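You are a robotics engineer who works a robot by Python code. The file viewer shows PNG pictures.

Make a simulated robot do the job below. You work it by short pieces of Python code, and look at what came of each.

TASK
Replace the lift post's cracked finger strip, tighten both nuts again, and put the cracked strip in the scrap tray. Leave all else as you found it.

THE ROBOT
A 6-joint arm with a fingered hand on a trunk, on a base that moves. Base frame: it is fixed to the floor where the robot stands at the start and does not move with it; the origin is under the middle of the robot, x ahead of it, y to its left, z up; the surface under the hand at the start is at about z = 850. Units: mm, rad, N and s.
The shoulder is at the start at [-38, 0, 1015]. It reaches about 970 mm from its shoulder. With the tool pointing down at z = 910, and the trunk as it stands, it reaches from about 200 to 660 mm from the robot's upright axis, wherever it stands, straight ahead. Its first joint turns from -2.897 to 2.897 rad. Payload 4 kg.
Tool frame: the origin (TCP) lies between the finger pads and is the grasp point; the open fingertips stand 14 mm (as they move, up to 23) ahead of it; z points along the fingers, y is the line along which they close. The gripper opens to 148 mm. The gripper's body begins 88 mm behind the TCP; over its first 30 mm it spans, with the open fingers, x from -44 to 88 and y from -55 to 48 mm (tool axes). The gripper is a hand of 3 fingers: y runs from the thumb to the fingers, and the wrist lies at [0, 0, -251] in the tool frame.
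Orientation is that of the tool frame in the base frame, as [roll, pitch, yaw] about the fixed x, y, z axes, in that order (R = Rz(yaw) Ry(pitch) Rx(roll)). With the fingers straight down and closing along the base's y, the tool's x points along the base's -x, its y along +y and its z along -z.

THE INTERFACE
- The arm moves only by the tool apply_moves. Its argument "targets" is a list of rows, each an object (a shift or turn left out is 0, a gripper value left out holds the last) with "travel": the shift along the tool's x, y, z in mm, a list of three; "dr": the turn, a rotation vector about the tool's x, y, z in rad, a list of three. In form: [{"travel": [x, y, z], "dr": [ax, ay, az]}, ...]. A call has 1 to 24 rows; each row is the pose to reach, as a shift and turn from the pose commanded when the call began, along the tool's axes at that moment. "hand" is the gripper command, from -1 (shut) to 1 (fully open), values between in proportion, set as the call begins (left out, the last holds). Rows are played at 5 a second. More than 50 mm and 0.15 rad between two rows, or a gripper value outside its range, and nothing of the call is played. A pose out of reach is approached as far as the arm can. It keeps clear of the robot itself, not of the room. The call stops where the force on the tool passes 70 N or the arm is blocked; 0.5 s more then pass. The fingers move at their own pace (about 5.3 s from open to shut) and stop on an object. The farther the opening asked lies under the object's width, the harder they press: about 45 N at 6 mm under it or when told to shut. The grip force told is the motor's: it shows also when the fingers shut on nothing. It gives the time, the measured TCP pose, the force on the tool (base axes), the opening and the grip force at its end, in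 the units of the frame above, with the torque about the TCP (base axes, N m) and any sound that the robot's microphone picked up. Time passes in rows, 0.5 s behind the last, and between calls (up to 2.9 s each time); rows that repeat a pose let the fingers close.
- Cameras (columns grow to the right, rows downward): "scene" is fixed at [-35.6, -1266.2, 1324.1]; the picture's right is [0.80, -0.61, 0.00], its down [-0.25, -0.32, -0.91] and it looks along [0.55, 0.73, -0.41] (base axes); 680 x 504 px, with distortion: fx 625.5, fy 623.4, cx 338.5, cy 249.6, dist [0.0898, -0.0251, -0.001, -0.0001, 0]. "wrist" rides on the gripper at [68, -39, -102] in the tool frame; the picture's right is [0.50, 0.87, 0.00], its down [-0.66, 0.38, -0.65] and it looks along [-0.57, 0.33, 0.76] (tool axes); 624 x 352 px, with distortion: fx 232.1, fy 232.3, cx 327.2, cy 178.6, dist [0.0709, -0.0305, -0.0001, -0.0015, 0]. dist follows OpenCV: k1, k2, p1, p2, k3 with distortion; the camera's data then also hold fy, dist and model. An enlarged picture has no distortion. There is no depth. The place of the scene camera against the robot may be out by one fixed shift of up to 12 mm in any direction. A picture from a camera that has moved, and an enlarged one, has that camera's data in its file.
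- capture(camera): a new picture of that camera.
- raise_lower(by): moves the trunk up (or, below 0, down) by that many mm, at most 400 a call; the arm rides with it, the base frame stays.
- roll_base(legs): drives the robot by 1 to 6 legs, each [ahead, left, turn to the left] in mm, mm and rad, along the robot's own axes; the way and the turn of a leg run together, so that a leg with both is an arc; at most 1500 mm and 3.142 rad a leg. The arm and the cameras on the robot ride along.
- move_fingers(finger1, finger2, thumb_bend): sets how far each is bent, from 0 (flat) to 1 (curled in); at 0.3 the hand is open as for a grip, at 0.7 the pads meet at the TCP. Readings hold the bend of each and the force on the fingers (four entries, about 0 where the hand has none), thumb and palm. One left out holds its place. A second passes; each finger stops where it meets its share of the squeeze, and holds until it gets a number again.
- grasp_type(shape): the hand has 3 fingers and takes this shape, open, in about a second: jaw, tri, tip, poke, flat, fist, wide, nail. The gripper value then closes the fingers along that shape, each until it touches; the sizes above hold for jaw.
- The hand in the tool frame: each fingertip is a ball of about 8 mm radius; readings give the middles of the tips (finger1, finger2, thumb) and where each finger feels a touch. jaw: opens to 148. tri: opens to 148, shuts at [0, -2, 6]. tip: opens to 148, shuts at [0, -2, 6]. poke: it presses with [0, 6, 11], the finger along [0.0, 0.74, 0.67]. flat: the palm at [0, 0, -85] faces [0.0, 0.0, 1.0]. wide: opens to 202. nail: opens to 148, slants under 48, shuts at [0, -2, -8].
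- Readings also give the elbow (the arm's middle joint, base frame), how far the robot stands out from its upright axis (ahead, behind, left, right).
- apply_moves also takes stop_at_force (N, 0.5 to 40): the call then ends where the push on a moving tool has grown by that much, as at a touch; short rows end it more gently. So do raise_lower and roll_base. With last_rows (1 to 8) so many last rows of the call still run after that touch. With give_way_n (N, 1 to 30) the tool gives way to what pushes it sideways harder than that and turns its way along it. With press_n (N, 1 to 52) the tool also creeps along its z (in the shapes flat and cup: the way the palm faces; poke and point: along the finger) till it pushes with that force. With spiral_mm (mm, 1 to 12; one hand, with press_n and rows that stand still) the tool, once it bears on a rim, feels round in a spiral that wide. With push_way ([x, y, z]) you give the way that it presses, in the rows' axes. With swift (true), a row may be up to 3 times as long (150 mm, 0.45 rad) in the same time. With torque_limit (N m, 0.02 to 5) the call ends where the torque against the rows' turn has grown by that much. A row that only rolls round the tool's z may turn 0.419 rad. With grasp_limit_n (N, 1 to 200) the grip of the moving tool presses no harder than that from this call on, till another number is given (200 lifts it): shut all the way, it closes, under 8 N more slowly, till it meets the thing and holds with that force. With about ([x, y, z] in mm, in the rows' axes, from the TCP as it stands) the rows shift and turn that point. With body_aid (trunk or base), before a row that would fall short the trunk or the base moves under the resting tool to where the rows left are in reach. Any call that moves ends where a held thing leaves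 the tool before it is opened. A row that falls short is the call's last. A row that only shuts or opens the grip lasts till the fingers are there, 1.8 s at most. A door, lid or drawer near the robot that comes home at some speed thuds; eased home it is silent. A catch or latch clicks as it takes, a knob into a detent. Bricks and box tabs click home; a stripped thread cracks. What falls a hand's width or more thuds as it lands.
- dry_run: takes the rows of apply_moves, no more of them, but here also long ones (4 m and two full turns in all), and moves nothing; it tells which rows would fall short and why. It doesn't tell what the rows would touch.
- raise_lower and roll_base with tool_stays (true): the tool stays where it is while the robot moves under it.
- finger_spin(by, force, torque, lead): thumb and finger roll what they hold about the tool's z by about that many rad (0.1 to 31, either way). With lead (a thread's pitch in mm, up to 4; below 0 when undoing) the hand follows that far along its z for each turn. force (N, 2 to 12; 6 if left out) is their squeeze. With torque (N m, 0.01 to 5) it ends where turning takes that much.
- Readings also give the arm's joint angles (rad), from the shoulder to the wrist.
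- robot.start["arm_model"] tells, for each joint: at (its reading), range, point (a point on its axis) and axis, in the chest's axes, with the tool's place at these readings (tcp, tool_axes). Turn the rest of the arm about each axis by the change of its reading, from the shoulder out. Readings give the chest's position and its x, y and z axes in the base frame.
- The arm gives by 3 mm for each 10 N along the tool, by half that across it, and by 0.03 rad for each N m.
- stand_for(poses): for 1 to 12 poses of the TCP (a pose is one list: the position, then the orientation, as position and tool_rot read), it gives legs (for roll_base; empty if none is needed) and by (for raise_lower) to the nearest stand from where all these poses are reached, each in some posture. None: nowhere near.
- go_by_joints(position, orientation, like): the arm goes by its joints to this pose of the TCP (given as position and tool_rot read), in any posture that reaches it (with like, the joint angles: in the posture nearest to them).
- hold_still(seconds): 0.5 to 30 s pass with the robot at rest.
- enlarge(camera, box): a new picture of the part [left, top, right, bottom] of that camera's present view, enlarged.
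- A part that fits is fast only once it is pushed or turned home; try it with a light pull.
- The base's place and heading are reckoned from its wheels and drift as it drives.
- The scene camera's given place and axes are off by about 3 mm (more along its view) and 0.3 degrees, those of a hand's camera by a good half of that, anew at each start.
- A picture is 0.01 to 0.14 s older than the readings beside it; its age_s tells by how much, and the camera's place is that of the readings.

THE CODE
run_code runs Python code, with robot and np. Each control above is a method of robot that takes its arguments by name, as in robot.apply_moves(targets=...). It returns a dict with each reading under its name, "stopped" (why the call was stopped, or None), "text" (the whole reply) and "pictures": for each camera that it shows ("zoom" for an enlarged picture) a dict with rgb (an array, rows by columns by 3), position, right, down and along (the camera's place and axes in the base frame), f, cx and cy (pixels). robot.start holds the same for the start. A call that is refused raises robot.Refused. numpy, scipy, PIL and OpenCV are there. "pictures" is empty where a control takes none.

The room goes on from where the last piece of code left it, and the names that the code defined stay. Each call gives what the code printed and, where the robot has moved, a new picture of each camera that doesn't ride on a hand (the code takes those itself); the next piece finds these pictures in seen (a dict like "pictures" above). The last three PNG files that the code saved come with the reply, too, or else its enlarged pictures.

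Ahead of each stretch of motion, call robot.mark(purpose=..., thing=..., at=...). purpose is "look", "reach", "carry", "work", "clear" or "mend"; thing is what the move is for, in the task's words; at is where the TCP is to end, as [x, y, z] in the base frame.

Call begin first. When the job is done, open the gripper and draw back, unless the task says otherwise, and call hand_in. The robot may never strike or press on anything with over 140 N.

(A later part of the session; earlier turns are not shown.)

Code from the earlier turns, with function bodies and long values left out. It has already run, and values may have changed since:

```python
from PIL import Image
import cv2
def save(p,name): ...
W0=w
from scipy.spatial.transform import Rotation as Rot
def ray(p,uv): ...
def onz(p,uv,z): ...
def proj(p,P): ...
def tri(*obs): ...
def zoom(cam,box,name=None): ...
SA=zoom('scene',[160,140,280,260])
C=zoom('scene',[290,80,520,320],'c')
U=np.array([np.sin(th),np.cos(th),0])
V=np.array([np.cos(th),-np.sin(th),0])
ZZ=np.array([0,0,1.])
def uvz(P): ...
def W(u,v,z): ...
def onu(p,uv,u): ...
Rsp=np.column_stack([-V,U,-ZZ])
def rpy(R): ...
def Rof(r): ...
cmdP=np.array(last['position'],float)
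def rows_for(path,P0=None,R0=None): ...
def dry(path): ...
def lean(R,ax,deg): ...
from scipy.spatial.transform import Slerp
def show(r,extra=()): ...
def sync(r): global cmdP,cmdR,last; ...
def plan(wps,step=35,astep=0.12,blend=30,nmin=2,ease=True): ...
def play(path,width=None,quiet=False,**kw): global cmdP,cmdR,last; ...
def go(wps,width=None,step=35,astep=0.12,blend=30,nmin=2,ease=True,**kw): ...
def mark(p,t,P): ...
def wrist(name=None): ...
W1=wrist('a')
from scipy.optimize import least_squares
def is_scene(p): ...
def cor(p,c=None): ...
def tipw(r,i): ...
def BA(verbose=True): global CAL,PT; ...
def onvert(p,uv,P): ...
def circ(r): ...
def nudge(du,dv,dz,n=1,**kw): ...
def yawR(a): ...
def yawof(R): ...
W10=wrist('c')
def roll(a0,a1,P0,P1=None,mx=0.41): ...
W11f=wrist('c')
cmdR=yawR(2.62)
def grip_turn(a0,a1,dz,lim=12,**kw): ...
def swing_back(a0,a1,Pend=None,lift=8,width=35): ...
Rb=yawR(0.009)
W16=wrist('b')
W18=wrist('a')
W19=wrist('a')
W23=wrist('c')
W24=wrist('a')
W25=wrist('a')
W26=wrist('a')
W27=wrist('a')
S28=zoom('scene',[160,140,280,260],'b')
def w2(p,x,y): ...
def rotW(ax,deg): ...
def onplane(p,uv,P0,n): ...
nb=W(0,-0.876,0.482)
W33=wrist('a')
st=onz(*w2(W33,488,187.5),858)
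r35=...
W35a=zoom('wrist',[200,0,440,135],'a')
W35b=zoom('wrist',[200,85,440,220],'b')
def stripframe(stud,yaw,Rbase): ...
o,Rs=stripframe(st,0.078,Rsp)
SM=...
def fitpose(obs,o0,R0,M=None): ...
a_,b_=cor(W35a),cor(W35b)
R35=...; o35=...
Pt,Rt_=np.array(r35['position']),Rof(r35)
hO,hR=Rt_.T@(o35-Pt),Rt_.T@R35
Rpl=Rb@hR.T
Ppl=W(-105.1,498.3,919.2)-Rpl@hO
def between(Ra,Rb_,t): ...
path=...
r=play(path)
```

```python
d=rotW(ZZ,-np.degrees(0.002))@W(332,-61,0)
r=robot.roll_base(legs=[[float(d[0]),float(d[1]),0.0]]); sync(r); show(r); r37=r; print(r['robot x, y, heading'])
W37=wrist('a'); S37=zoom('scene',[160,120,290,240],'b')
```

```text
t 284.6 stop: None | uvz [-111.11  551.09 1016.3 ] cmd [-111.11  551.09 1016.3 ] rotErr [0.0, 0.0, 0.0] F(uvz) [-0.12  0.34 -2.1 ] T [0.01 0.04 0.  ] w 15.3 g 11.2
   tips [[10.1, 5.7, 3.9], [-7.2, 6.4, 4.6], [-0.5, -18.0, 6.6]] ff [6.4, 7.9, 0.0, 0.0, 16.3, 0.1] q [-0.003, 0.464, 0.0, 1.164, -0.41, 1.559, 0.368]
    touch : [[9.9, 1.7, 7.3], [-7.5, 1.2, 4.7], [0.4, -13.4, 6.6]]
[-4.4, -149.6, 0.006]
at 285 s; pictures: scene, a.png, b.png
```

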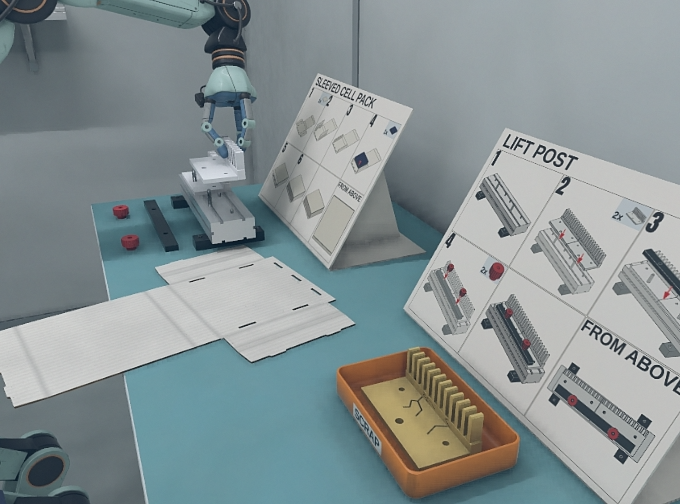

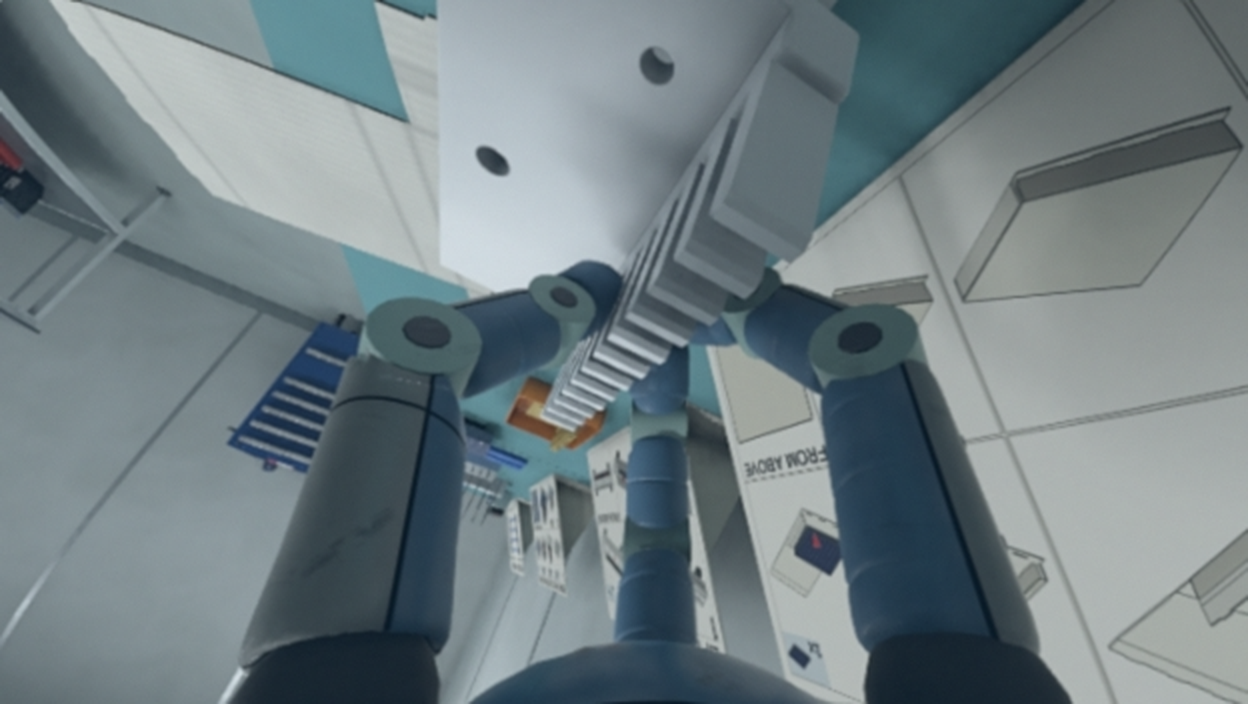

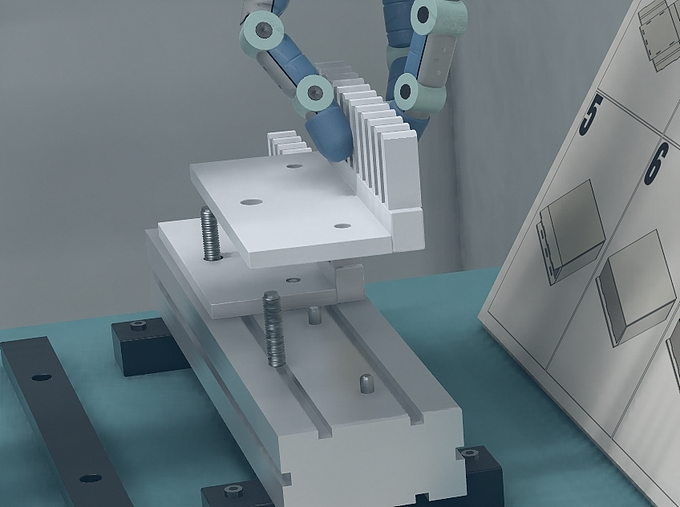

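```python
W37a=zoom('wrist',[200,0,440,135],'a'); W37b=zoom('wrist',[200,85,440,220])
S37a=zoom('scene',[180,140,260,200],'b'); S37b=zoom('scene',[180,170,260,230],'c')
def projN(p,P):
    q=P-np.array(p['position']); z=q@p['along']; x=q@p['right']/z; y=q@p['down']/z
    if 'dist' in p:
        k1,k2,p1,p2,k3=p['dist']; r2=x*x+y*y; c=1+k1*r2+k2*r2*r2
        x,y=x*c+2*p1*x*y+p2*(r2+2*x*x), y*c+p1*(r2+2*y*y)+2*p2*x*y
    return (p['cx']+p['f']*x).astype(np.float32),(p['cy']+p.get('fy',p['f'])*y).astype(np.float32)
def patch(p,P,e1,e2,h,s=0.25):
    g=np.arange(-h,h+1e-6,s); X=P+g[None,:,None]*e1+g[:,None,None]*e2
    return cv2.remap(cv2.cvtColor(p['rgb'],cv2.COLOR_RGB2GRAY).astype(np.float32),*projN(p,X),cv2.INTER_CUBIC)
def match(pref,P,p,e1,e2,h=9,srch=9):
    T=patch(pref,P,e1,e2,h); I=patch(p,P,e1,e2,h+srch); m=cv2.matchTemplate(I,T,cv2.TM_CCOEFF_NORMED); _,sc,_,(i,j)=cv2.minMaxLoc(m)
    return proj(p,P+(i*.25-srch)*e1+(j*.25-srch)*e2),sc
eb=W(0,0.482,0.876)
refs=dict(W24=W24,W25=W25,W26=W26,W16=W16,W1=W1,W10=W10,W18=W18,W11=W11f,W0=W0)
FE={}
for n,xy,brd in [('A',(902,124),1),('B',(1166,312),1),('C1',(1030,188),1),('C2',(1046,70),1),('C3',(1215,100),1),('D',(274,282),0),('F',(740,558),1),('G',(738,462),1),('I',(812,384),1)]:
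    p,uv=w2(W27,*xy); P=onplane(p,uv,W(0,648,850),nb) if brd else onz(p,uv,852); e2=eb if brd else V
    obs=[(p,uv)]; used=[]
    for k,q in refs.items():
        m,sc=match(p,P,cor(q),U,e2,srch=5)
        if sc>0.85: obs.append((cor(q),m)); used.append(k)
    m37,sc=match(p,P,cor(W37),U,e2)
    if len(obs)>2:
        X,e=tri(*obs); print(n,uvz(X),uvz(P),used,e,m37*2,round(sc,2))
        if sc>0.8: FE[n]=(X,m37)
    else: print(n,'few',used,sc)
```

```text
A [-34.46 651.13 858.47] [-34.4  651.86 857.02] ['W24', 'W25', 'W26'] [0.07, 0.27, 0.07, 0.28] [1134.25  -22.56] 0.06
B [-35.72 713.01 974.21] [-35.3  715.88 973.37] ['W16', 'W10', 'W18'] [0.99, 1.76, 0.35, 0.44] [1313.77  337.77] 0.0
C1 [-27.83 682.53 918.18] [-27.62 684.4  916.16] ['W24', 'W25', 'W26', 'W10'] [0.13, 0.51, 0.2, 0.57, 0.16] [1261.3   126.74] 0.2
C2 [  5.56 667.08 891.66] [  6.46 669.38 888.86] ['W24', 'W25', 'W26', 'W18', 'W0'] [0.41, 0.69, 0.34, 0.39, 0.3, 0.9] [1293.61  -35.12] 0.08
C3 [ 20.37 696.42 932.54] [ 20.26 694.75 934.96] ['W16', 'W18'] [0.79, 5.6, 6.35] [632.81 361.34] 0.43
D [-285.48  383.8   854.4 ] [-289.26  383.07  852.  ] ['W25', 'W26', 'W18', 'W11'] [1.3, 1.09, 0.97, 2.63, 1.91] [407.11 121.02] 1.0
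F [-270.87  705.57  962.66] [-274.34  708.67  960.25] ['W24', 'W26'] [0.21, 0.51, 0.42] [792.03 451.22] 0.98
G [-230.26  681.79  922.14] [-233.8   685.69  918.5 ] ['W24', 'W25', 'W26', 'W16', 'W18', 'W0'] [0.6, 0.88, 0.54, 0.21, 2.29, 0.39, 0.61] [798.3  358.11] 0.67
I few [] 0.04643356055021286
at 285 s; pictures: a.png, b.png, c.png
```

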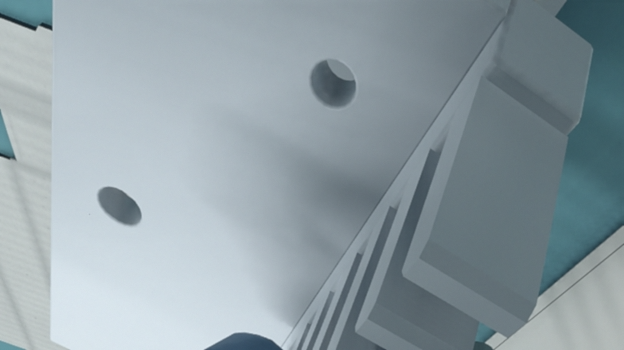

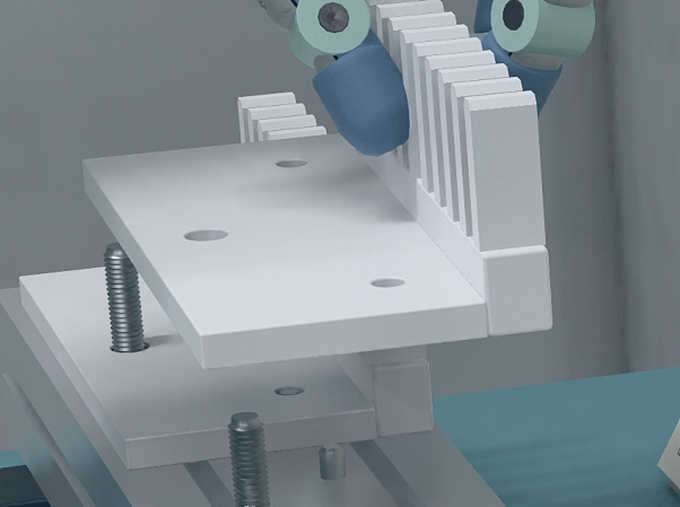

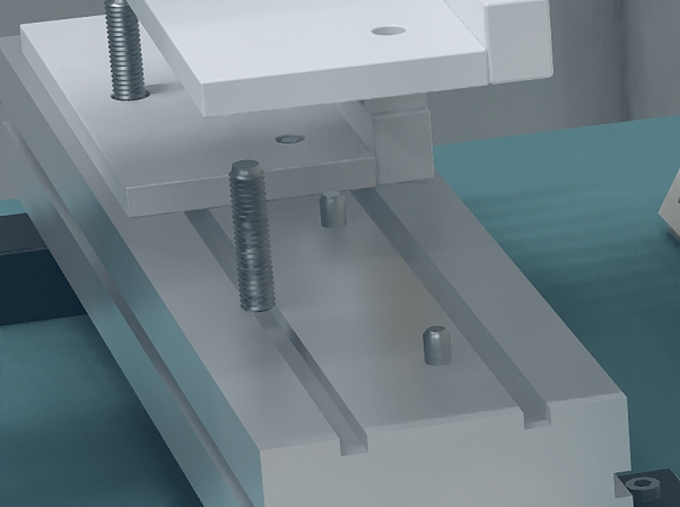

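```python
refs['W27']=W27; refs['W19']=W19
FE={}
for n,xy,brd in [('A',(901,179),1),('B',(1007,435),1),('C1',(966,292),1),('C2',(1020,188),1),('C3',(1140,283),1),('C4',(1210,130),1),('D',(407,121),0),('F',(792,459),1),('G',(922,288),1),('J',(745,440),1),('K',(818,550),1),('L',(395,15),0),('M',(343,246),0)]:
    p,uv=w2(W37,*xy); P=onplane(p,uv,W(0,644.5,850),nb) if brd else onz(p,uv,853); e2=eb if brd else V
    obs=[]; used=[]
    for k,q in refs.items():
        m,sc=match(p,P,cor(q),U,e2,h=8,srch=9)
        if sc>0.86: obs.append((cor(q),m)); used.append(k)
    if len(obs)>=2:
        Xs=np.array([onplane(q,m,W(0,644.5,850),nb) if brd else onz(q,m,853) for q,m in obs]); X=np.median(Xs,axis=0)
        print(n,uvz(X),uvz(P-X),used,np.round(np.linalg.norm(Xs-X,axis=1),1)); FE[n]=(X,np.array(uv))
a_,b_=cor(W37a),cor(W37b)
o37,R37=fitpose([('stud',a_,(119.5,206)),('pinN',a_,(333,83)),('wallN',a_,(502,18)),('cornF',a_,(51,338)),('tN_in',a_,(426,239)),('tN_out',a_,(534,304)),('sp_out',a_,(579,118)),('bot_out',a_,(592,47)),('tF_in',*w2(W37,540.5,415.5)),('tF_out',*w2(W37,573.5,431))],cmdP+cmdR@hO,cmdR@hR)
hO,hR=cmdR.T@(o37-cmdP),cmdR.T@R37
print('wrist',uvz(o37),np.degrees(Rot.from_matrix(Rb.T@R37).as_rotvec()),hO,np.degrees(Rot.from_matrix(hR).as_rotvec()))
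s_=cor(S37a)
sobs=[('stud',s_,(205.5,235)),('pinN',s_,(291,163.5)),('pinF',s_,(388,283)),('cornF',s_,(202,336)),('cornN',s_,(83,159)),((-71,44.8,0),s_,(486,303)),((-71,58.6,-10.3),s_,(547,246)),((-71,58.8,6.6),s_,(552,328)),((-71,-14.8,6.6),s_,(205,368))]
os_,Rs_=fitpose(sobs,o37,R37); print('scene',uvz(os_),np.degrees(Rot.from_matrix(Rb.T@Rs_).as_rotvec()))
for n,p,uv in sobs[:5]:
    Pw=o37+R37@np.array(SM[n]); print(n,uvz(Pw),uvz(onz(p,uv,Pw[2])))
print('stud top',uvz(onu(cor(S37b),(245.5,164),-105.1)),'base',uvz(onu(cor(S37b),(258,307),-105.1)),'pins',uvz(onu(cor(S37b),(436,328.5),-154.8)),uvz(onu(cor(S37b),(332,194),-55.6)))
```

```text
B [-136.11  712.97  974.43] [5.5  0.48 0.87] ['W1', 'W0'] [0.6 0.6]
C1 [-129.96  682.21  918.61] [5.82 0.65 1.1 ] ['W24', 'W16', 'W1'] [2.1 1.5 0.2]
C2 [-96.51 668.12 893.22] [5.6  0.53 0.66] ['W16', 'W1', 'W27'] [1.4 0.7 2. ]
C3 [-76.59 693.73 939.43] [4.33 0.21 0.42] ['W25', 'W26', 'W1', 'W10', 'W27'] [0.1 0.3 1.5 0.2 0.5]
D [-287.85  383.01  853.  ] [1.29 1.29 0.  ] ['W25', 'W26', 'W18', 'W11', 'W27', 'W19'] [0.3 0.1 2.2 3.8 0.5 3.3]
F [-274.22  708.54  966.22] [5.4  0.5  1.08] ['W24', 'W26', 'W27'] [0.6 0.6 0.4]
G [-147.56  677.35  909.37] [5.54 0.06 0.44] ['W24', 'W16', 'W1', 'W10', 'W18', 'W19'] [1.5 2.7 1.1 1.6 0.4 1.4]
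K [-273.92  743.71 1030.3 ] [  7.13  -6.66 -12.1 ] ['W11', 'W27'] [15.2 15.2]
L [-215.26  387.62  853.  ] [ 1.11 -3.24  0.  ] ['W24', 'W25', 'W26', 'W18', 'W11', 'W27', 'W19'] [0.2 3.6 3.6 1.5 4.  1.3 3. ]
M [-516.47  296.59  853.  ] [0.6  3.79 0.  ] ['W24', 'W25', 'W26', 'W16', 'W1', 'W18', 'W27', 'W19'] [ 0.5  1.3  0.9  1.2  1.8 12.1  0.6  8.8]
res [0.21 0.09 0.66 0.24 0.03 0.25 0.26 0.32 0.33 0.35]
wrist [-113.27  492.06  989.8 ] [-0.09 -0.11  0.61] [  7.95 -56.32  30.92] [-5.46 26.24 -2.1 ]
res [0.29 0.17 0.16 0.1  0.26 0.11 0.52 0.56 0.25]
scene [-113.36  491.63  989.5 ] [-0.39  0.17  0.96]
stud [-113.27  492.06  989.8 ] [-113.67  491.35  989.8 ]
pinN [-64.15 522.04 989.75] [-64.34 521.82 989.75]
pinF [-163.53  520.08  989.94] [-164.53  519.09  989.94]
cornF [-183.97  475.87  989.91] [-185.97  474.74  989.91]
cornN [-41.99 478.67 989.63] [-41.81 478.97 989.63]
stud top [-105.1   498.31  944.77] base [-105.1   498.41  910.8 ] pins [-154.8   527.09  918.34] [-55.6  527.94 918.34]
at 285 s; pictures: none, as the robot has not moved
```

```python
C2=zoom('scene',[290,80,520,320])
g0=cv2.cvtColor(C['rgb'],cv2.COLOR_RGB2GRAY); g1=cv2.cvtColor(C2['rgb'],cv2.COLOR_RGB2GRAY)
Image.fromarray(np.dstack([g0,g1,g1])).resize((1360,1014),Image.LANCZOS).save('a.png')
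# fit drift (du,dv,dyaw) + camera tilt from landmarks
def resd(x):
    Rz=rotW(ZZ,np.degrees(x[2])); c=W(-105,498,0); out=[]
    p=cor(W37); p=cor(p,np.r_[np.zeros(9),x[3:6]])
    for n,(X,uv) in FE.items():
        if n in 'K': continue
        P=c+Rz@(X-c)+W(x[0],x[1],0); out+=list(proj(p,P)-uv)
    return np.r_[out,x[3:6]/0.003*0.5]
s=least_squares(resd,np.zeros(6),loss='soft_l1',x_scale=[1,1,.01,.01,.01,.01]); print(np.round(s.x,4).tolist(),s.fun)
```

```text
[4.2425, 0.1718, 0.0061, 0.0023, 0.0004, -0.0006] [-0.17 -0.35 -0.91 -0.24 -1.05  0.18  1.54 -0.7  -0.05 -0.76  0.52  0.05 -0.    0.55  3.92  0.78 -0.82 -0.43  0.38  0.06 -0.11]
at 285 s; pictures: a.png
```

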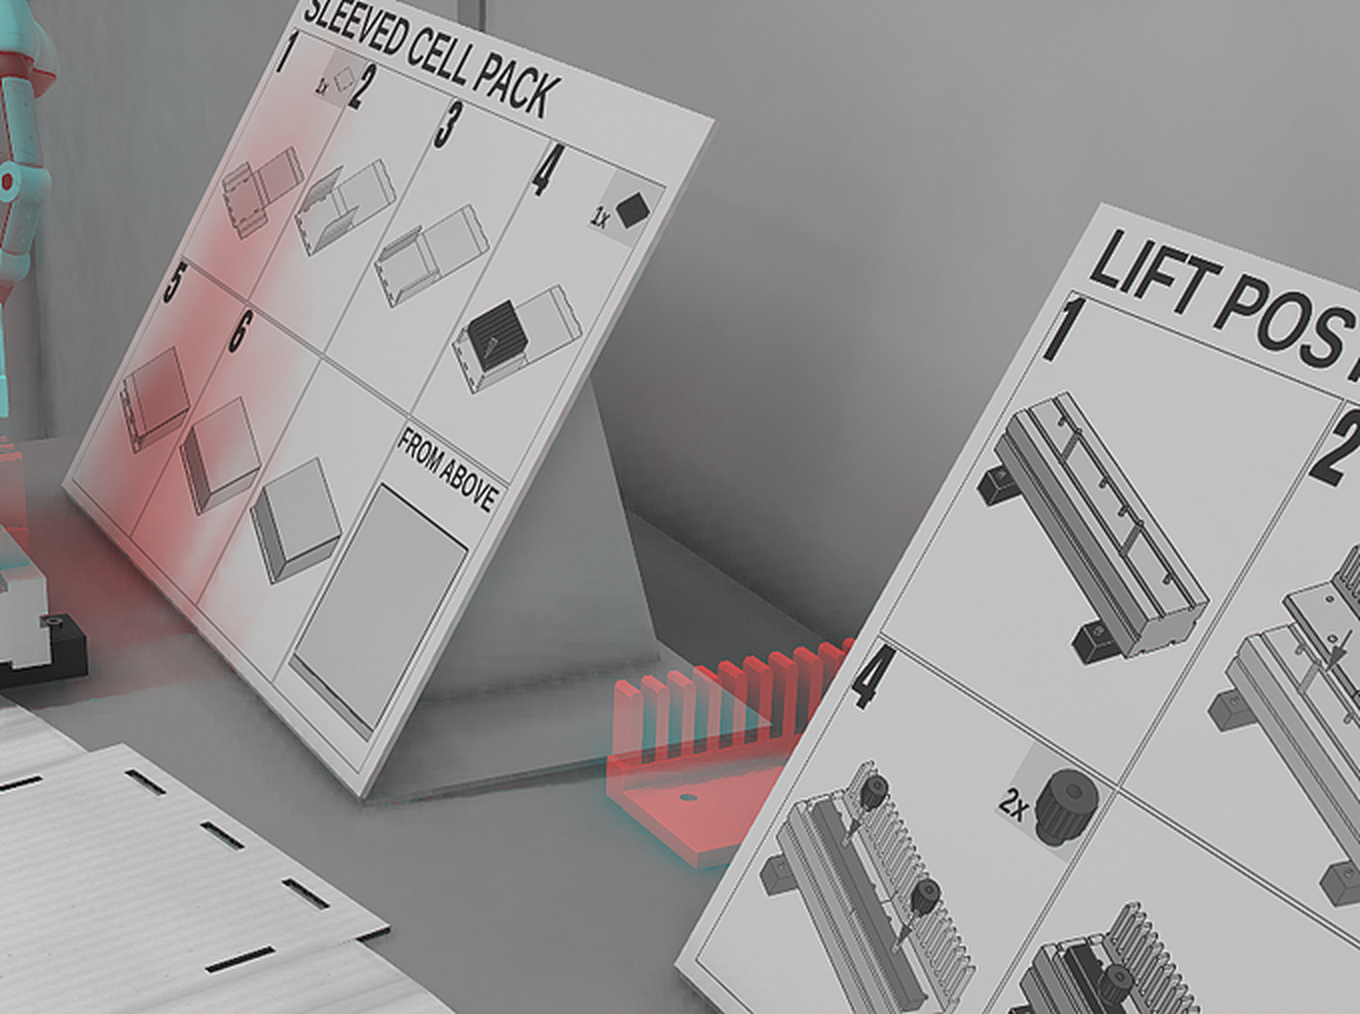

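```python
Rs_t=rotW(ZZ,0.33)@Rb
def strip_pose(o,R=None):
    R=Rs_t if R is None else R
    Rt=R@hR.T; return o-Rt@hO,Rt
mark('carry','new strip',strip_pose(W(-104,499,918.5))[0])
r=go([strip_pose(W(-105,498.8,978)),strip_pose(W(-104.5,499,955.5))],step=6,blend=[6],stop_at_force=3); r38=r
W38=wrist('a'); W38a=zoom('wrist',[330,0,520,110],'b'); S38=zoom('scene',[180,160,260,220],'c')
```

```text
t 287.0 stop: None | uvz [-103.08  558.35  983.1 ] cmd [-101.42  558.03  981.91] rotErr [-0.0038, -0.0018, 0.0022] F(uvz) [-0.19  0.05 -1.6 ] T [-0.1   0.01  0.02] w 15.3 g 11.2
   tips [[10.1, 5.7, 3.9], [-7.2, 6.4, 4.6], [-0.5, -18.0, 6.6]] ff [6.4, 8.0, 0.0, 0.1, 16.3, 0.0] q [-0.017, 0.508, 0.0, 1.187, -0.415, 1.496, 0.393]
    touch : [[10.2, 1.0, 6.7], [-6.3, 0.9, 3.7], [-0.6, -12.9, 6.1]]
    joints allow a turn about the tool's z of : [2.618, -3.316]
at 287 s; pictures: scene, a.png, b.png, c.png
```

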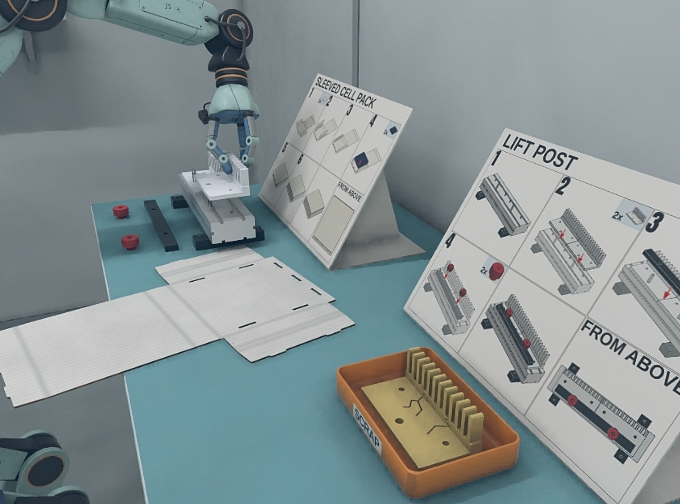

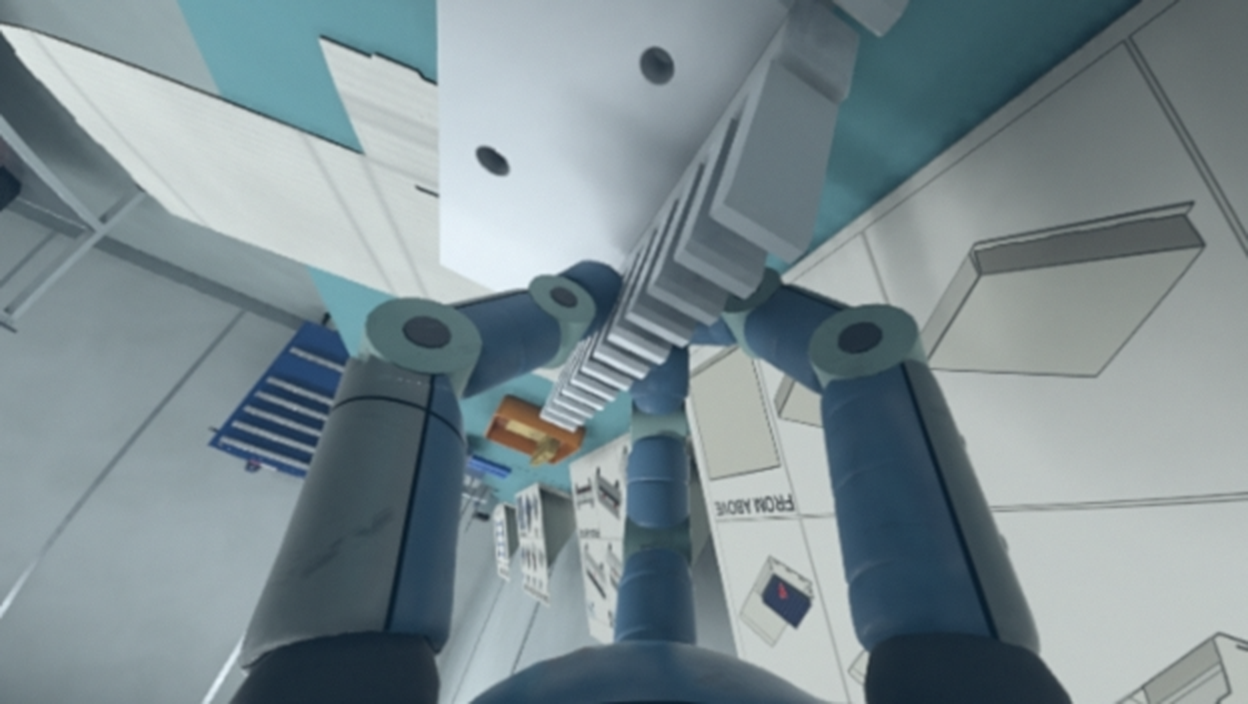

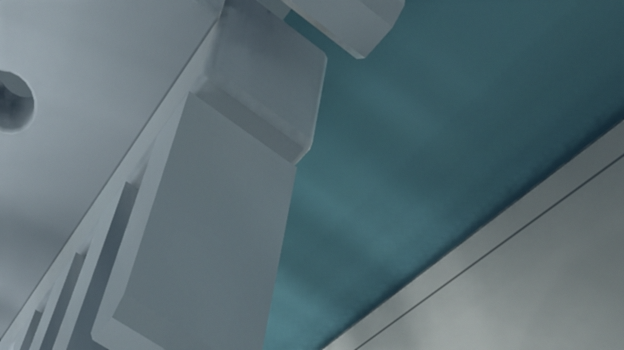

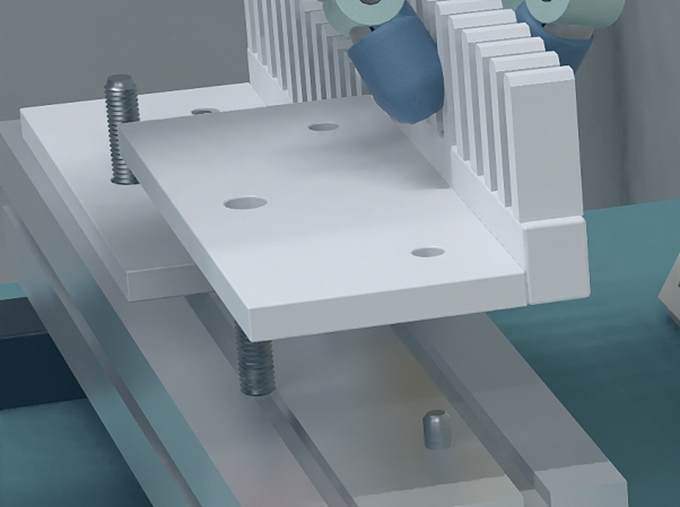

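```python
def cam_in(p,o,R):
    q=dict(p); q['position']=R.T@(p['position']-o)
    for k in('right','down','along'): q[k]=R.T@p[k]
    return q
Pt,Rt_=np.array(r38['position']),Rof(r38)
wc=cam_in(cor(W38a),Pt+Rt_@hO,Rt_@hR)
SEAT=W(-105.2,498.3,918.9); NB=W(37.6,499.5,918.9)
def jointfit(sobs,wobs,o0,R0):
    def res(x):
        R=R0@Rot.from_rotvec(x[3:]).as_matrix(); out=[]
        for n,p,uv in sobs:
            P=x[:3]+R@np.array(SM[n] if isinstance(n,str) else n,float); d=(P-p['position'])@p['along']; out+=list((proj(p,P)-uv)*d/p['f'])
        for X,p,uv in wobs:
            P=R.T@(X-x[:3]); d=(P-p['position'])@p['along']; out+=list((proj(p,P)-uv)*d/p['f'])
        return np.array(out)
    s=least_squares(res,np.r_[o0,0,0,0],x_scale=[1,1,1,.01,.01,.01]); print('res',np.round(np.linalg.norm(s.fun.reshape(-1,2),axis=1),2))
    print('offset from seat',uvz(s.x[:3]-SEAT),'rot deg',np.degrees(s.x[3:])); return s.x
s_=cor(S38)
sobs=[('stud',s_,(245,203)),('pinN',s_,(323.5,127)),('pinF',s_,(428,252)),('cornF',s_,(248,308)),('cornN',s_,(118,124)),((-71,44.8,0),s_,(525,274)),((-71,58.6,-10.3),s_,(585,216)),((-71,58.8,6.6),s_,(590,296)),((-71,-14.8,6.6),s_,(251,341))]
wobs=[(NB+Rb@[-62.7,58.9,-40.3],wc,(395,25)),(NB+Rb@[-65.45,58.9,-42.9],wc,(361,59))]
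x=jointfit(sobs,wobs,SEAT+[0,0,36],Rb)
# same scene fit for the old strip as it sat, as a reference
s0=cor(SA)
o_,R_=fitpose([('pinN',s0,(335,223)),('pinF',s0,(387,290.5)),('cornF',s0,(300,321)),('cornN',s0,(234,222)),((-71,44.8,0),s0,(436,303)),((-71,58.6,-10.3),s0,(465,275)),((-71,58.8,6.6),s0,(467,312)),((-71,-14.8,6.6),s0,(301,336))],SEAT,Rb); print(uvz(o_-SEAT),np.degrees(Rot.from_matrix(Rb.T@R_).as_rotvec()))
print('odometry',uvz(Pt+Rt_@hO-SEAT))
```

```text
res [0.29 0.38 0.19 0.33 0.13 0.25 0.64 0.53 0.38 0.3  0.78]
offset from seat [-2.02  0.55 36.83] rot deg [-0.5   0.08  0.24]
res [0.24 0.46 0.17 0.27 0.51 0.28 0.21 0.14]
[ 5.49  1.35 -2.59] [-0.3   0.21 -0.12]
odometry [-1.01  1.13 37.54]
at 287 s; pictures: none, as the robot has not moved
```

```python
def strip_move(du,dv,dz,rot=(0,0,0)):
    o=cmdP+cmdR@hO; R=cmdR@hR
    return strip_pose(o+W(du,dv,dz),R@Rot.from_rotvec(np.radians(rot)).as_matrix())
rr=(0.3,0,-0.25)
r=go([strip_move(1.1,-0.3,-2,rr),strip_move(1.1,-0.3,-28,rr)],step=3,blend=[1],stop_at_force=2); r39=r
W39=wrist('a'); W39a=zoom('wrist',[220,0,480,146],'b'); S39=zoom('scene',[180,170,260,230],'c')
```

```text
t 289.6 stop: None | uvz [-99.93 557.34 954.7 ] cmd [-100.06  557.85  953.6 ] rotErr [0.0011, 0.0026, 0.0054] F(uvz) [-0.63 -0.05 -2.8 ] T [-0.06  0.01 -0.01] w 15.3 g 11.4
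   tips [[10.1, 5.7, 3.9], [-7.2, 6.4, 4.6], [-0.5, -18.0, 6.6]] ff [6.6, 8.0, 0.0, 0.0, 16.2, 0.1] q [-0.017, 0.531, 0.0, 1.227, -0.414, 1.442, 0.415]
    touch : [[10.2, 0.7, 6.2], [-6.9, 1.3, 3.8], [0.1, -13.3, 6.5]]
    joints allow a turn about the tool's z of : [2.443, -3.316]
at 290 s; pictures: scene, a.png, b.png, c.png
```

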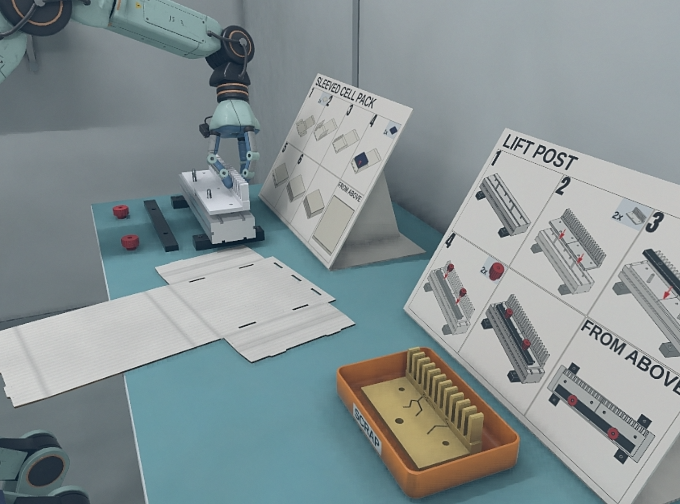

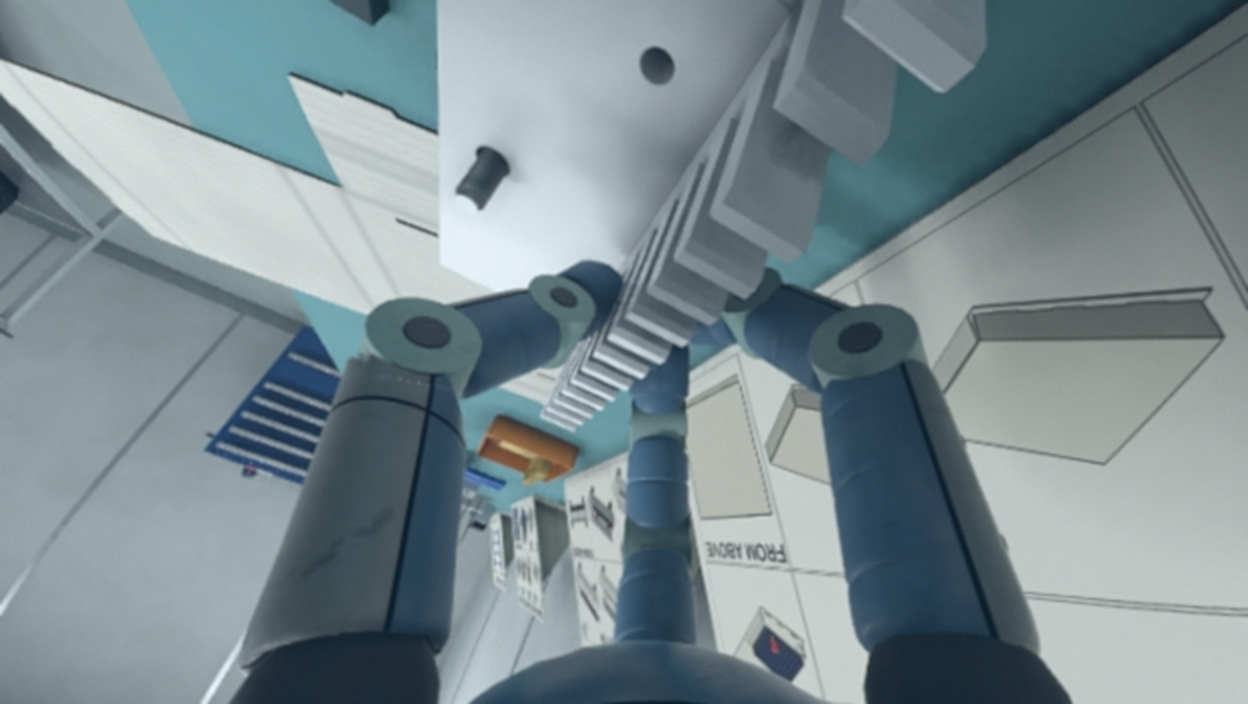

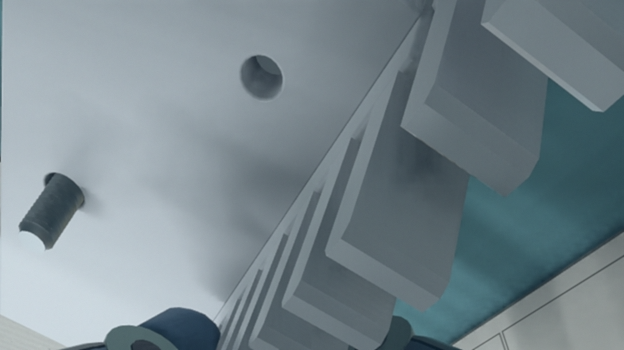

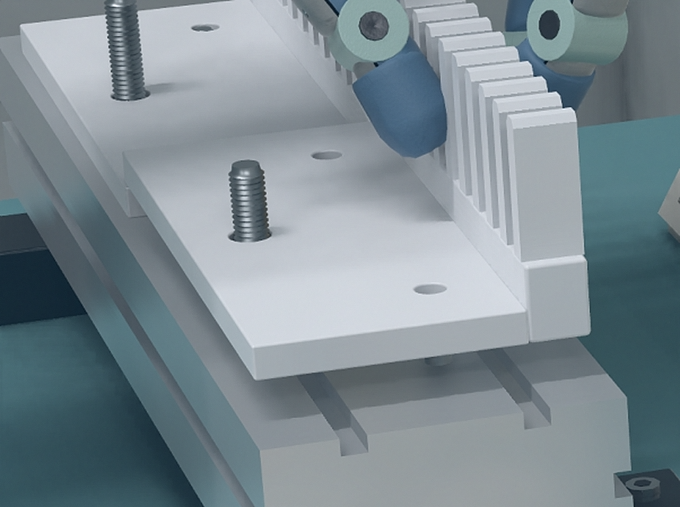

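```python
r=nudge(0.2,0,-11,n=8,stop_at_force=5); r40=r
W40=wrist('a'); W40a=zoom('wrist',[220,0,480,146],'b'); S40=zoom('scene',[180,170,260,230],'c')
```

```text
t 292.0 stop: stopped in row 8: the force on the tool changed by as much as was asked; the commanded pose now lies on the row's line, as far along as the tool got | uvz [-101.14  557.86  945.  ] cmd [-101.14  557.86  945.  ] rotErr [0.0, 0.0, 0.0] F(uvz) [-0.77  0.61  0.  ] T [-0.05  0.04  0.04] w 15.4 g 10.5
   tips [[10.1, 5.7, 3.9], [-7.2, 6.4, 4.6], [-0.5, -18.0, 6.6]] ff [6.8, 8.3, 0.0, 0.0, 16.5, 0.0] q [-0.017, 0.541, 0.0, 1.239, -0.414, 1.422, 0.424]
    touch : [[9.6, 0.7, 7.9], [-7.2, -0.1, 4.6], [-0.1, -14.6, 5.9]]
    joints allow a turn about the tool's z of : [2.443, -3.316]
    stopped in row 8 : the force on the tool changed by as much as was asked; the commanded pose now lies on the row's line, as far along as the tool got
at 292 s; pictures: scene, a.png, b.png, c.png
```

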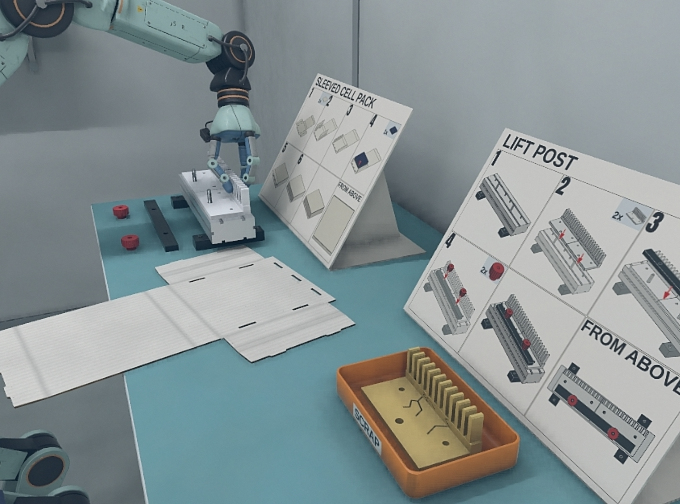

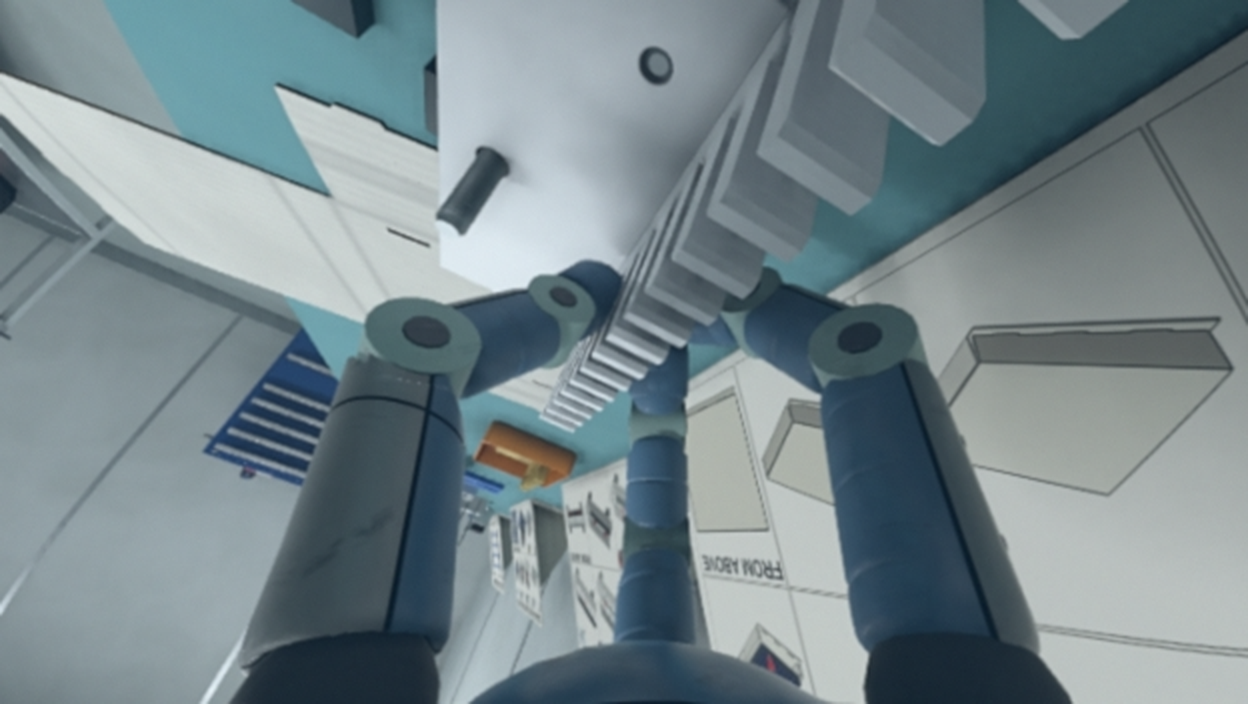

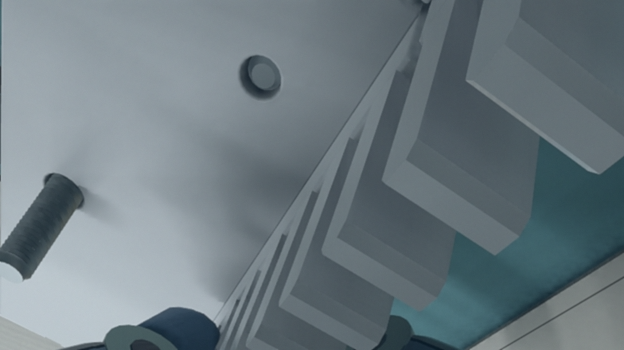

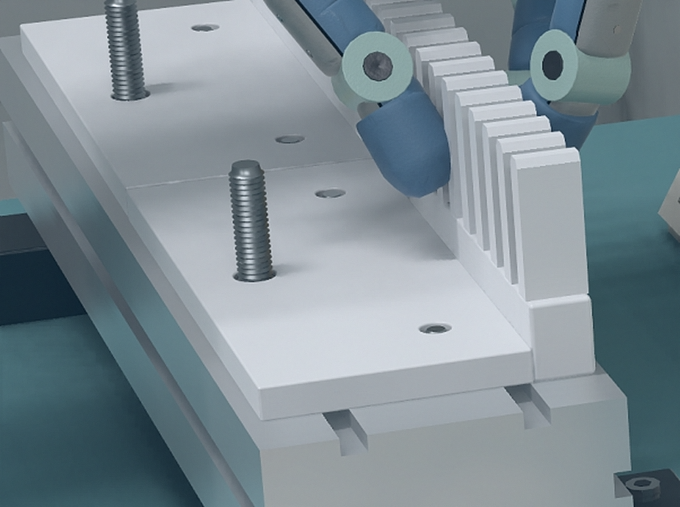

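```python
h1=onz(*w2(W23,835,42),861.5); h2=onz(*w2(W23,557.5,457),861.5)
print(uvz(h1),uvz(h2),np.linalg.norm(h1-h2),uvz(onz(cor(S28),(63,293.5),861.5)),uvz(onz(cor(S28),(111.5,394.5),861.5)))
def drift(P): return SEAT+rotW(ZZ,0.33)@(P-SEAT)+W(1.3,0.6,0)
bc=drift((h1+h2)/2); d=uvz(h1-h2); ab=np.arctan2(d[1],d[0])-0.0058; print(uvz(bc),ab)
mark('clear','new strip',cmdP+[0,0,50])
r=nudge(0,0,0,n=3,width=60)
S41=zoom('scene',[180,170,260,230],'c')
mark('reach','clamp bar',bc+[0,0,3])
p=uvz(cmdP); Rbar=yawR(ab); b=uvz(bc)
r=go([(W(p[0]+8,p[1],1003),cmdR),(W(-45,450,1005),between(cmdR,Rbar,0.85)),(W(b[0],b[1]+1,965),Rbar),(W(b[0],b[1]+1,885),Rbar)],width=76,step=26,blend=[18,35,30]); r42=r
W42=wrist('a'); W42a=zoom('wrist',[360,0,470,70]); W42b=zoom('wrist',[230,190,330,265]); S42=zoom('scene',[100,140,270,270],'b')
```

```text
[ 54.19 413.   861.5 ] [-91.62 413.06 861.5 ] 145.81523912736705 [ 57.36 413.15 861.5 ] [-86.27 413.25 861.5 ]
[-17.91 413.13 861.5 ] -0.006191913227757969
t 293.5 stop: None | uvz [-101.05  557.83  945.  ] cmd [-101.14  557.86  945.  ] rotErr [0.002, -0.0, -0.0] F(uvz) [-1.14  0.39  0.6 ] T [0.01 0.01 0.  ] w 59.6 g 0.2
   tips [[31.7, 19.2, 5.4], [-31.5, 18.9, 6.4], [0.5, -37.6, 6.5]] ff [0.0, 0.1, 0.0, 0.1, 0.1, 0.0] q [-0.017, 0.541, 0.0, 1.237, -0.414, 1.424, 0.422]
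    mean force : [-0.04, -0.01, 0.3]
    joints allow a turn about the tool's z of : [2.443, -3.316]
t 297.0 stop: None | uvz [-16.55 413.6  887.2 ] cmd [-17.91 414.13 885.  ] rotErr [0.0036, -0.0, -0.0068] F(uvz) [-0.56  0.24  0.2 ] T [ 0.02 -0.01  0.03] w 75.7 g 0.0
   tips [[39.1, 23.4, 5.6], [-40.2, 22.7, 6.3], [-0.1, -46.8, 5.7]] ff [0.0, 0.0, 0.0, 0.1, 0.1, 0.0] q [-0.063, 0.169, 0.0, 1.984, -0.012, 0.798, 0.312]
    joints allow a turn about the tool's z of : [2.618, -3.316]
at 297 s; pictures: scene, c.png, a.png, b.png
```

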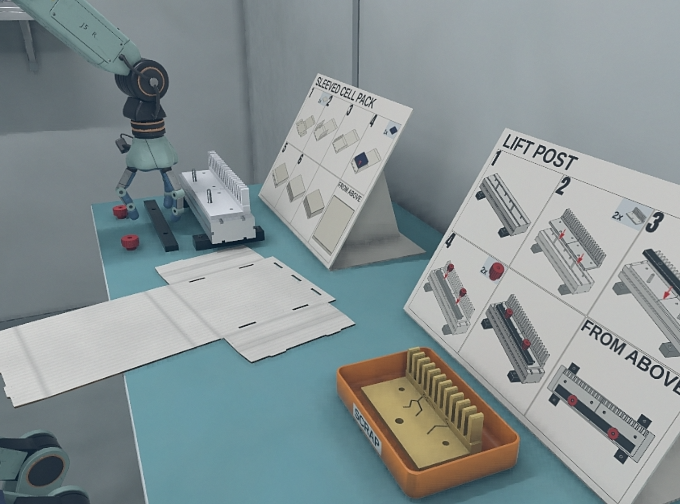

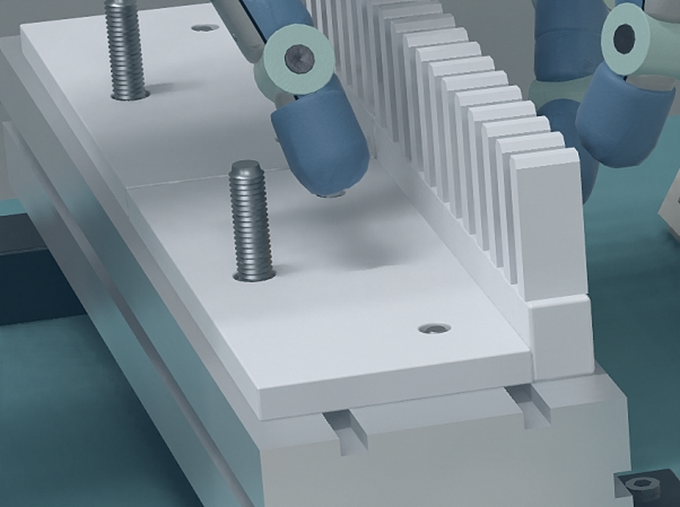

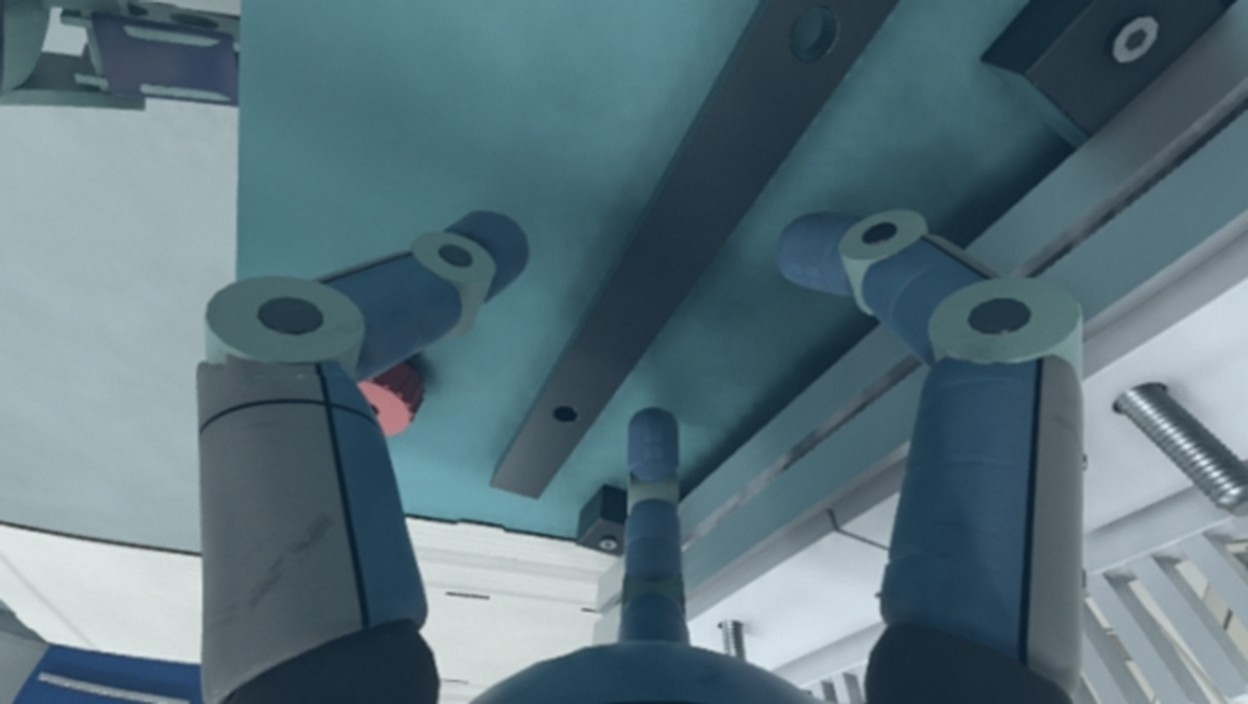

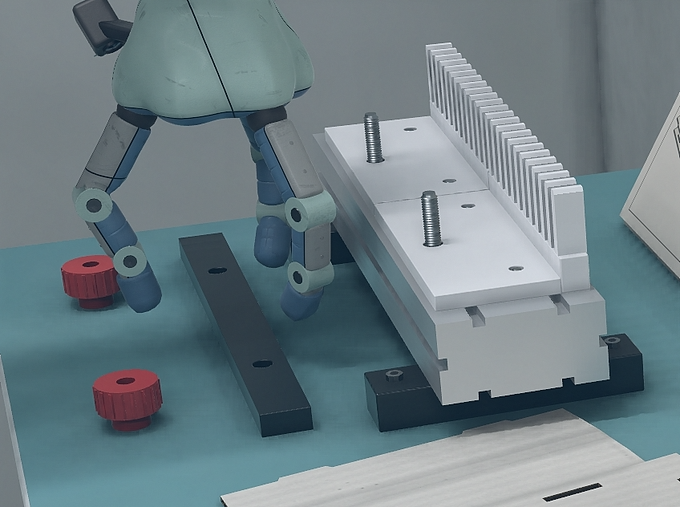

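```python
for z in (861.5,863): 
    h1=onz(*w2(W42,814,33),z); h2=onz(*w2(W42,565,414),z); print(uvz(h1),uvz(h2),np.linalg.norm(h1-h2))
print('bolts',uvz(onz(*w2(W42,1135,39),873.6)),uvz(onz(*w2(W42,608,544),873.6)),uvz(drift(PT['boltfar'])),uvz(drift(PT['boltnear'])))
r=go([(cmdP+W(0.5,0.5,-23.5),cmdR)],step=4,stop_at_force=3)
print([uvz(tipw(r,i)) for i in range(3)])
```

```text
[ 56.72 410.81 861.5 ] [-85.46 411.7  861.5 ] 142.17834444275857
[ 56.65 410.37 863.  ] [-83.84 411.25 863.  ] 140.4941886969463
bolts [ 87.42 463.46 873.6 ] [-146.52  462.52  873.6 ] [ 86.84 466.62 873.49] [-152.23  466.    873.73]
t 299.2 stop: stopped in row 9: the force on the tool changed by as much as was asked; the commanded pose now lies on the row's line, as far along as the tool got | uvz [-17.59 414.38 864.  ] cmd [-17.59 414.38 864.  ] rotErr [0.0, 0.0, 0.0] F(uvz) [ 0.14 -0.24  0.1 ] T [-0.03 -0.    0.04] w 76.0 g 0.0
   tips [[39.1, 23.4, 5.6], [-40.2, 22.7, 6.3], [-0.1, -46.8, 5.7]] ff [0.0, 0.6, 0.0, 0.1, 0.0, 0.1] q [-0.066, 0.209, 0.0, 2.0, -0.016, 0.742, 0.316]
    touch : [None, [-40.4, 23.8, 15.7], None]
    joints allow a turn about the tool's z of : [2.618, -3.316]
    stopped in row 9 : the force on the tool changed by as much as was asked; the commanded pose now lies on the row's line, as far along as the tool got
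[array([ 21.81, 437.25, 858.36]), array([-57.49, 437.59, 857.66]), array([-18.3 , 367.57, 858.37])]
at 299 s; pictures: scene
```

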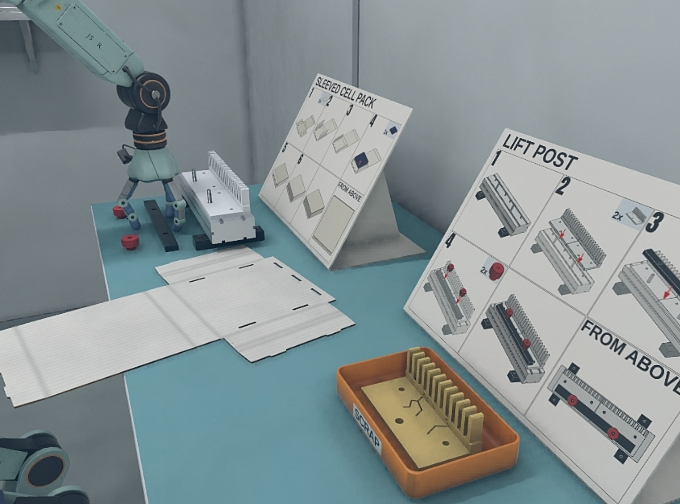

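```python
r=play([(cmdP+W(2,-1.5,0),cmdR)]*10,width=10,grasp_limit_n=10); r43=r
print([uvz(tipw(r,i)) for i in range(3)])
W43=wrist('a'); S43=zoom('scene',[120,185,210,260],'b')
```

```text
t 301.5 stop: None | uvz [-13.91 411.79 865.5 ] cmd [-15.59 412.88 864.  ] rotErr [0.004, -0.0, -0.0] F(uvz) [-1.14 -0.02  3.8 ] T [ 0.14 -0.03  0.04] w 28.4 g 9.8
   tips [[22.0, 16.1, 3.3], [-17.7, 14.2, 5.2], [0.4, -19.5, 6.7]] ff [5.0, 9.8, 0.0, 0.1, 17.9, 0.0] q [-0.072, 0.208, 0.0, 2.002, -0.016, 0.745, 0.321]
    mean force : [-0.49, -2.01, 4.22]
    touch : [[23.3, 10.5, 2.9], [-16.9, 10.6, 4.6], [0.0, -14.6, 7.8]]
    joints allow a turn about the tool's z of : [2.618, -3.316]
[array([  8.3 , 427.59, 862.11]), array([-31.42, 426.19, 860.22]), array([-13.76, 392.25, 858.91])]
at 302 s; pictures: scene, a.png, b.png
```

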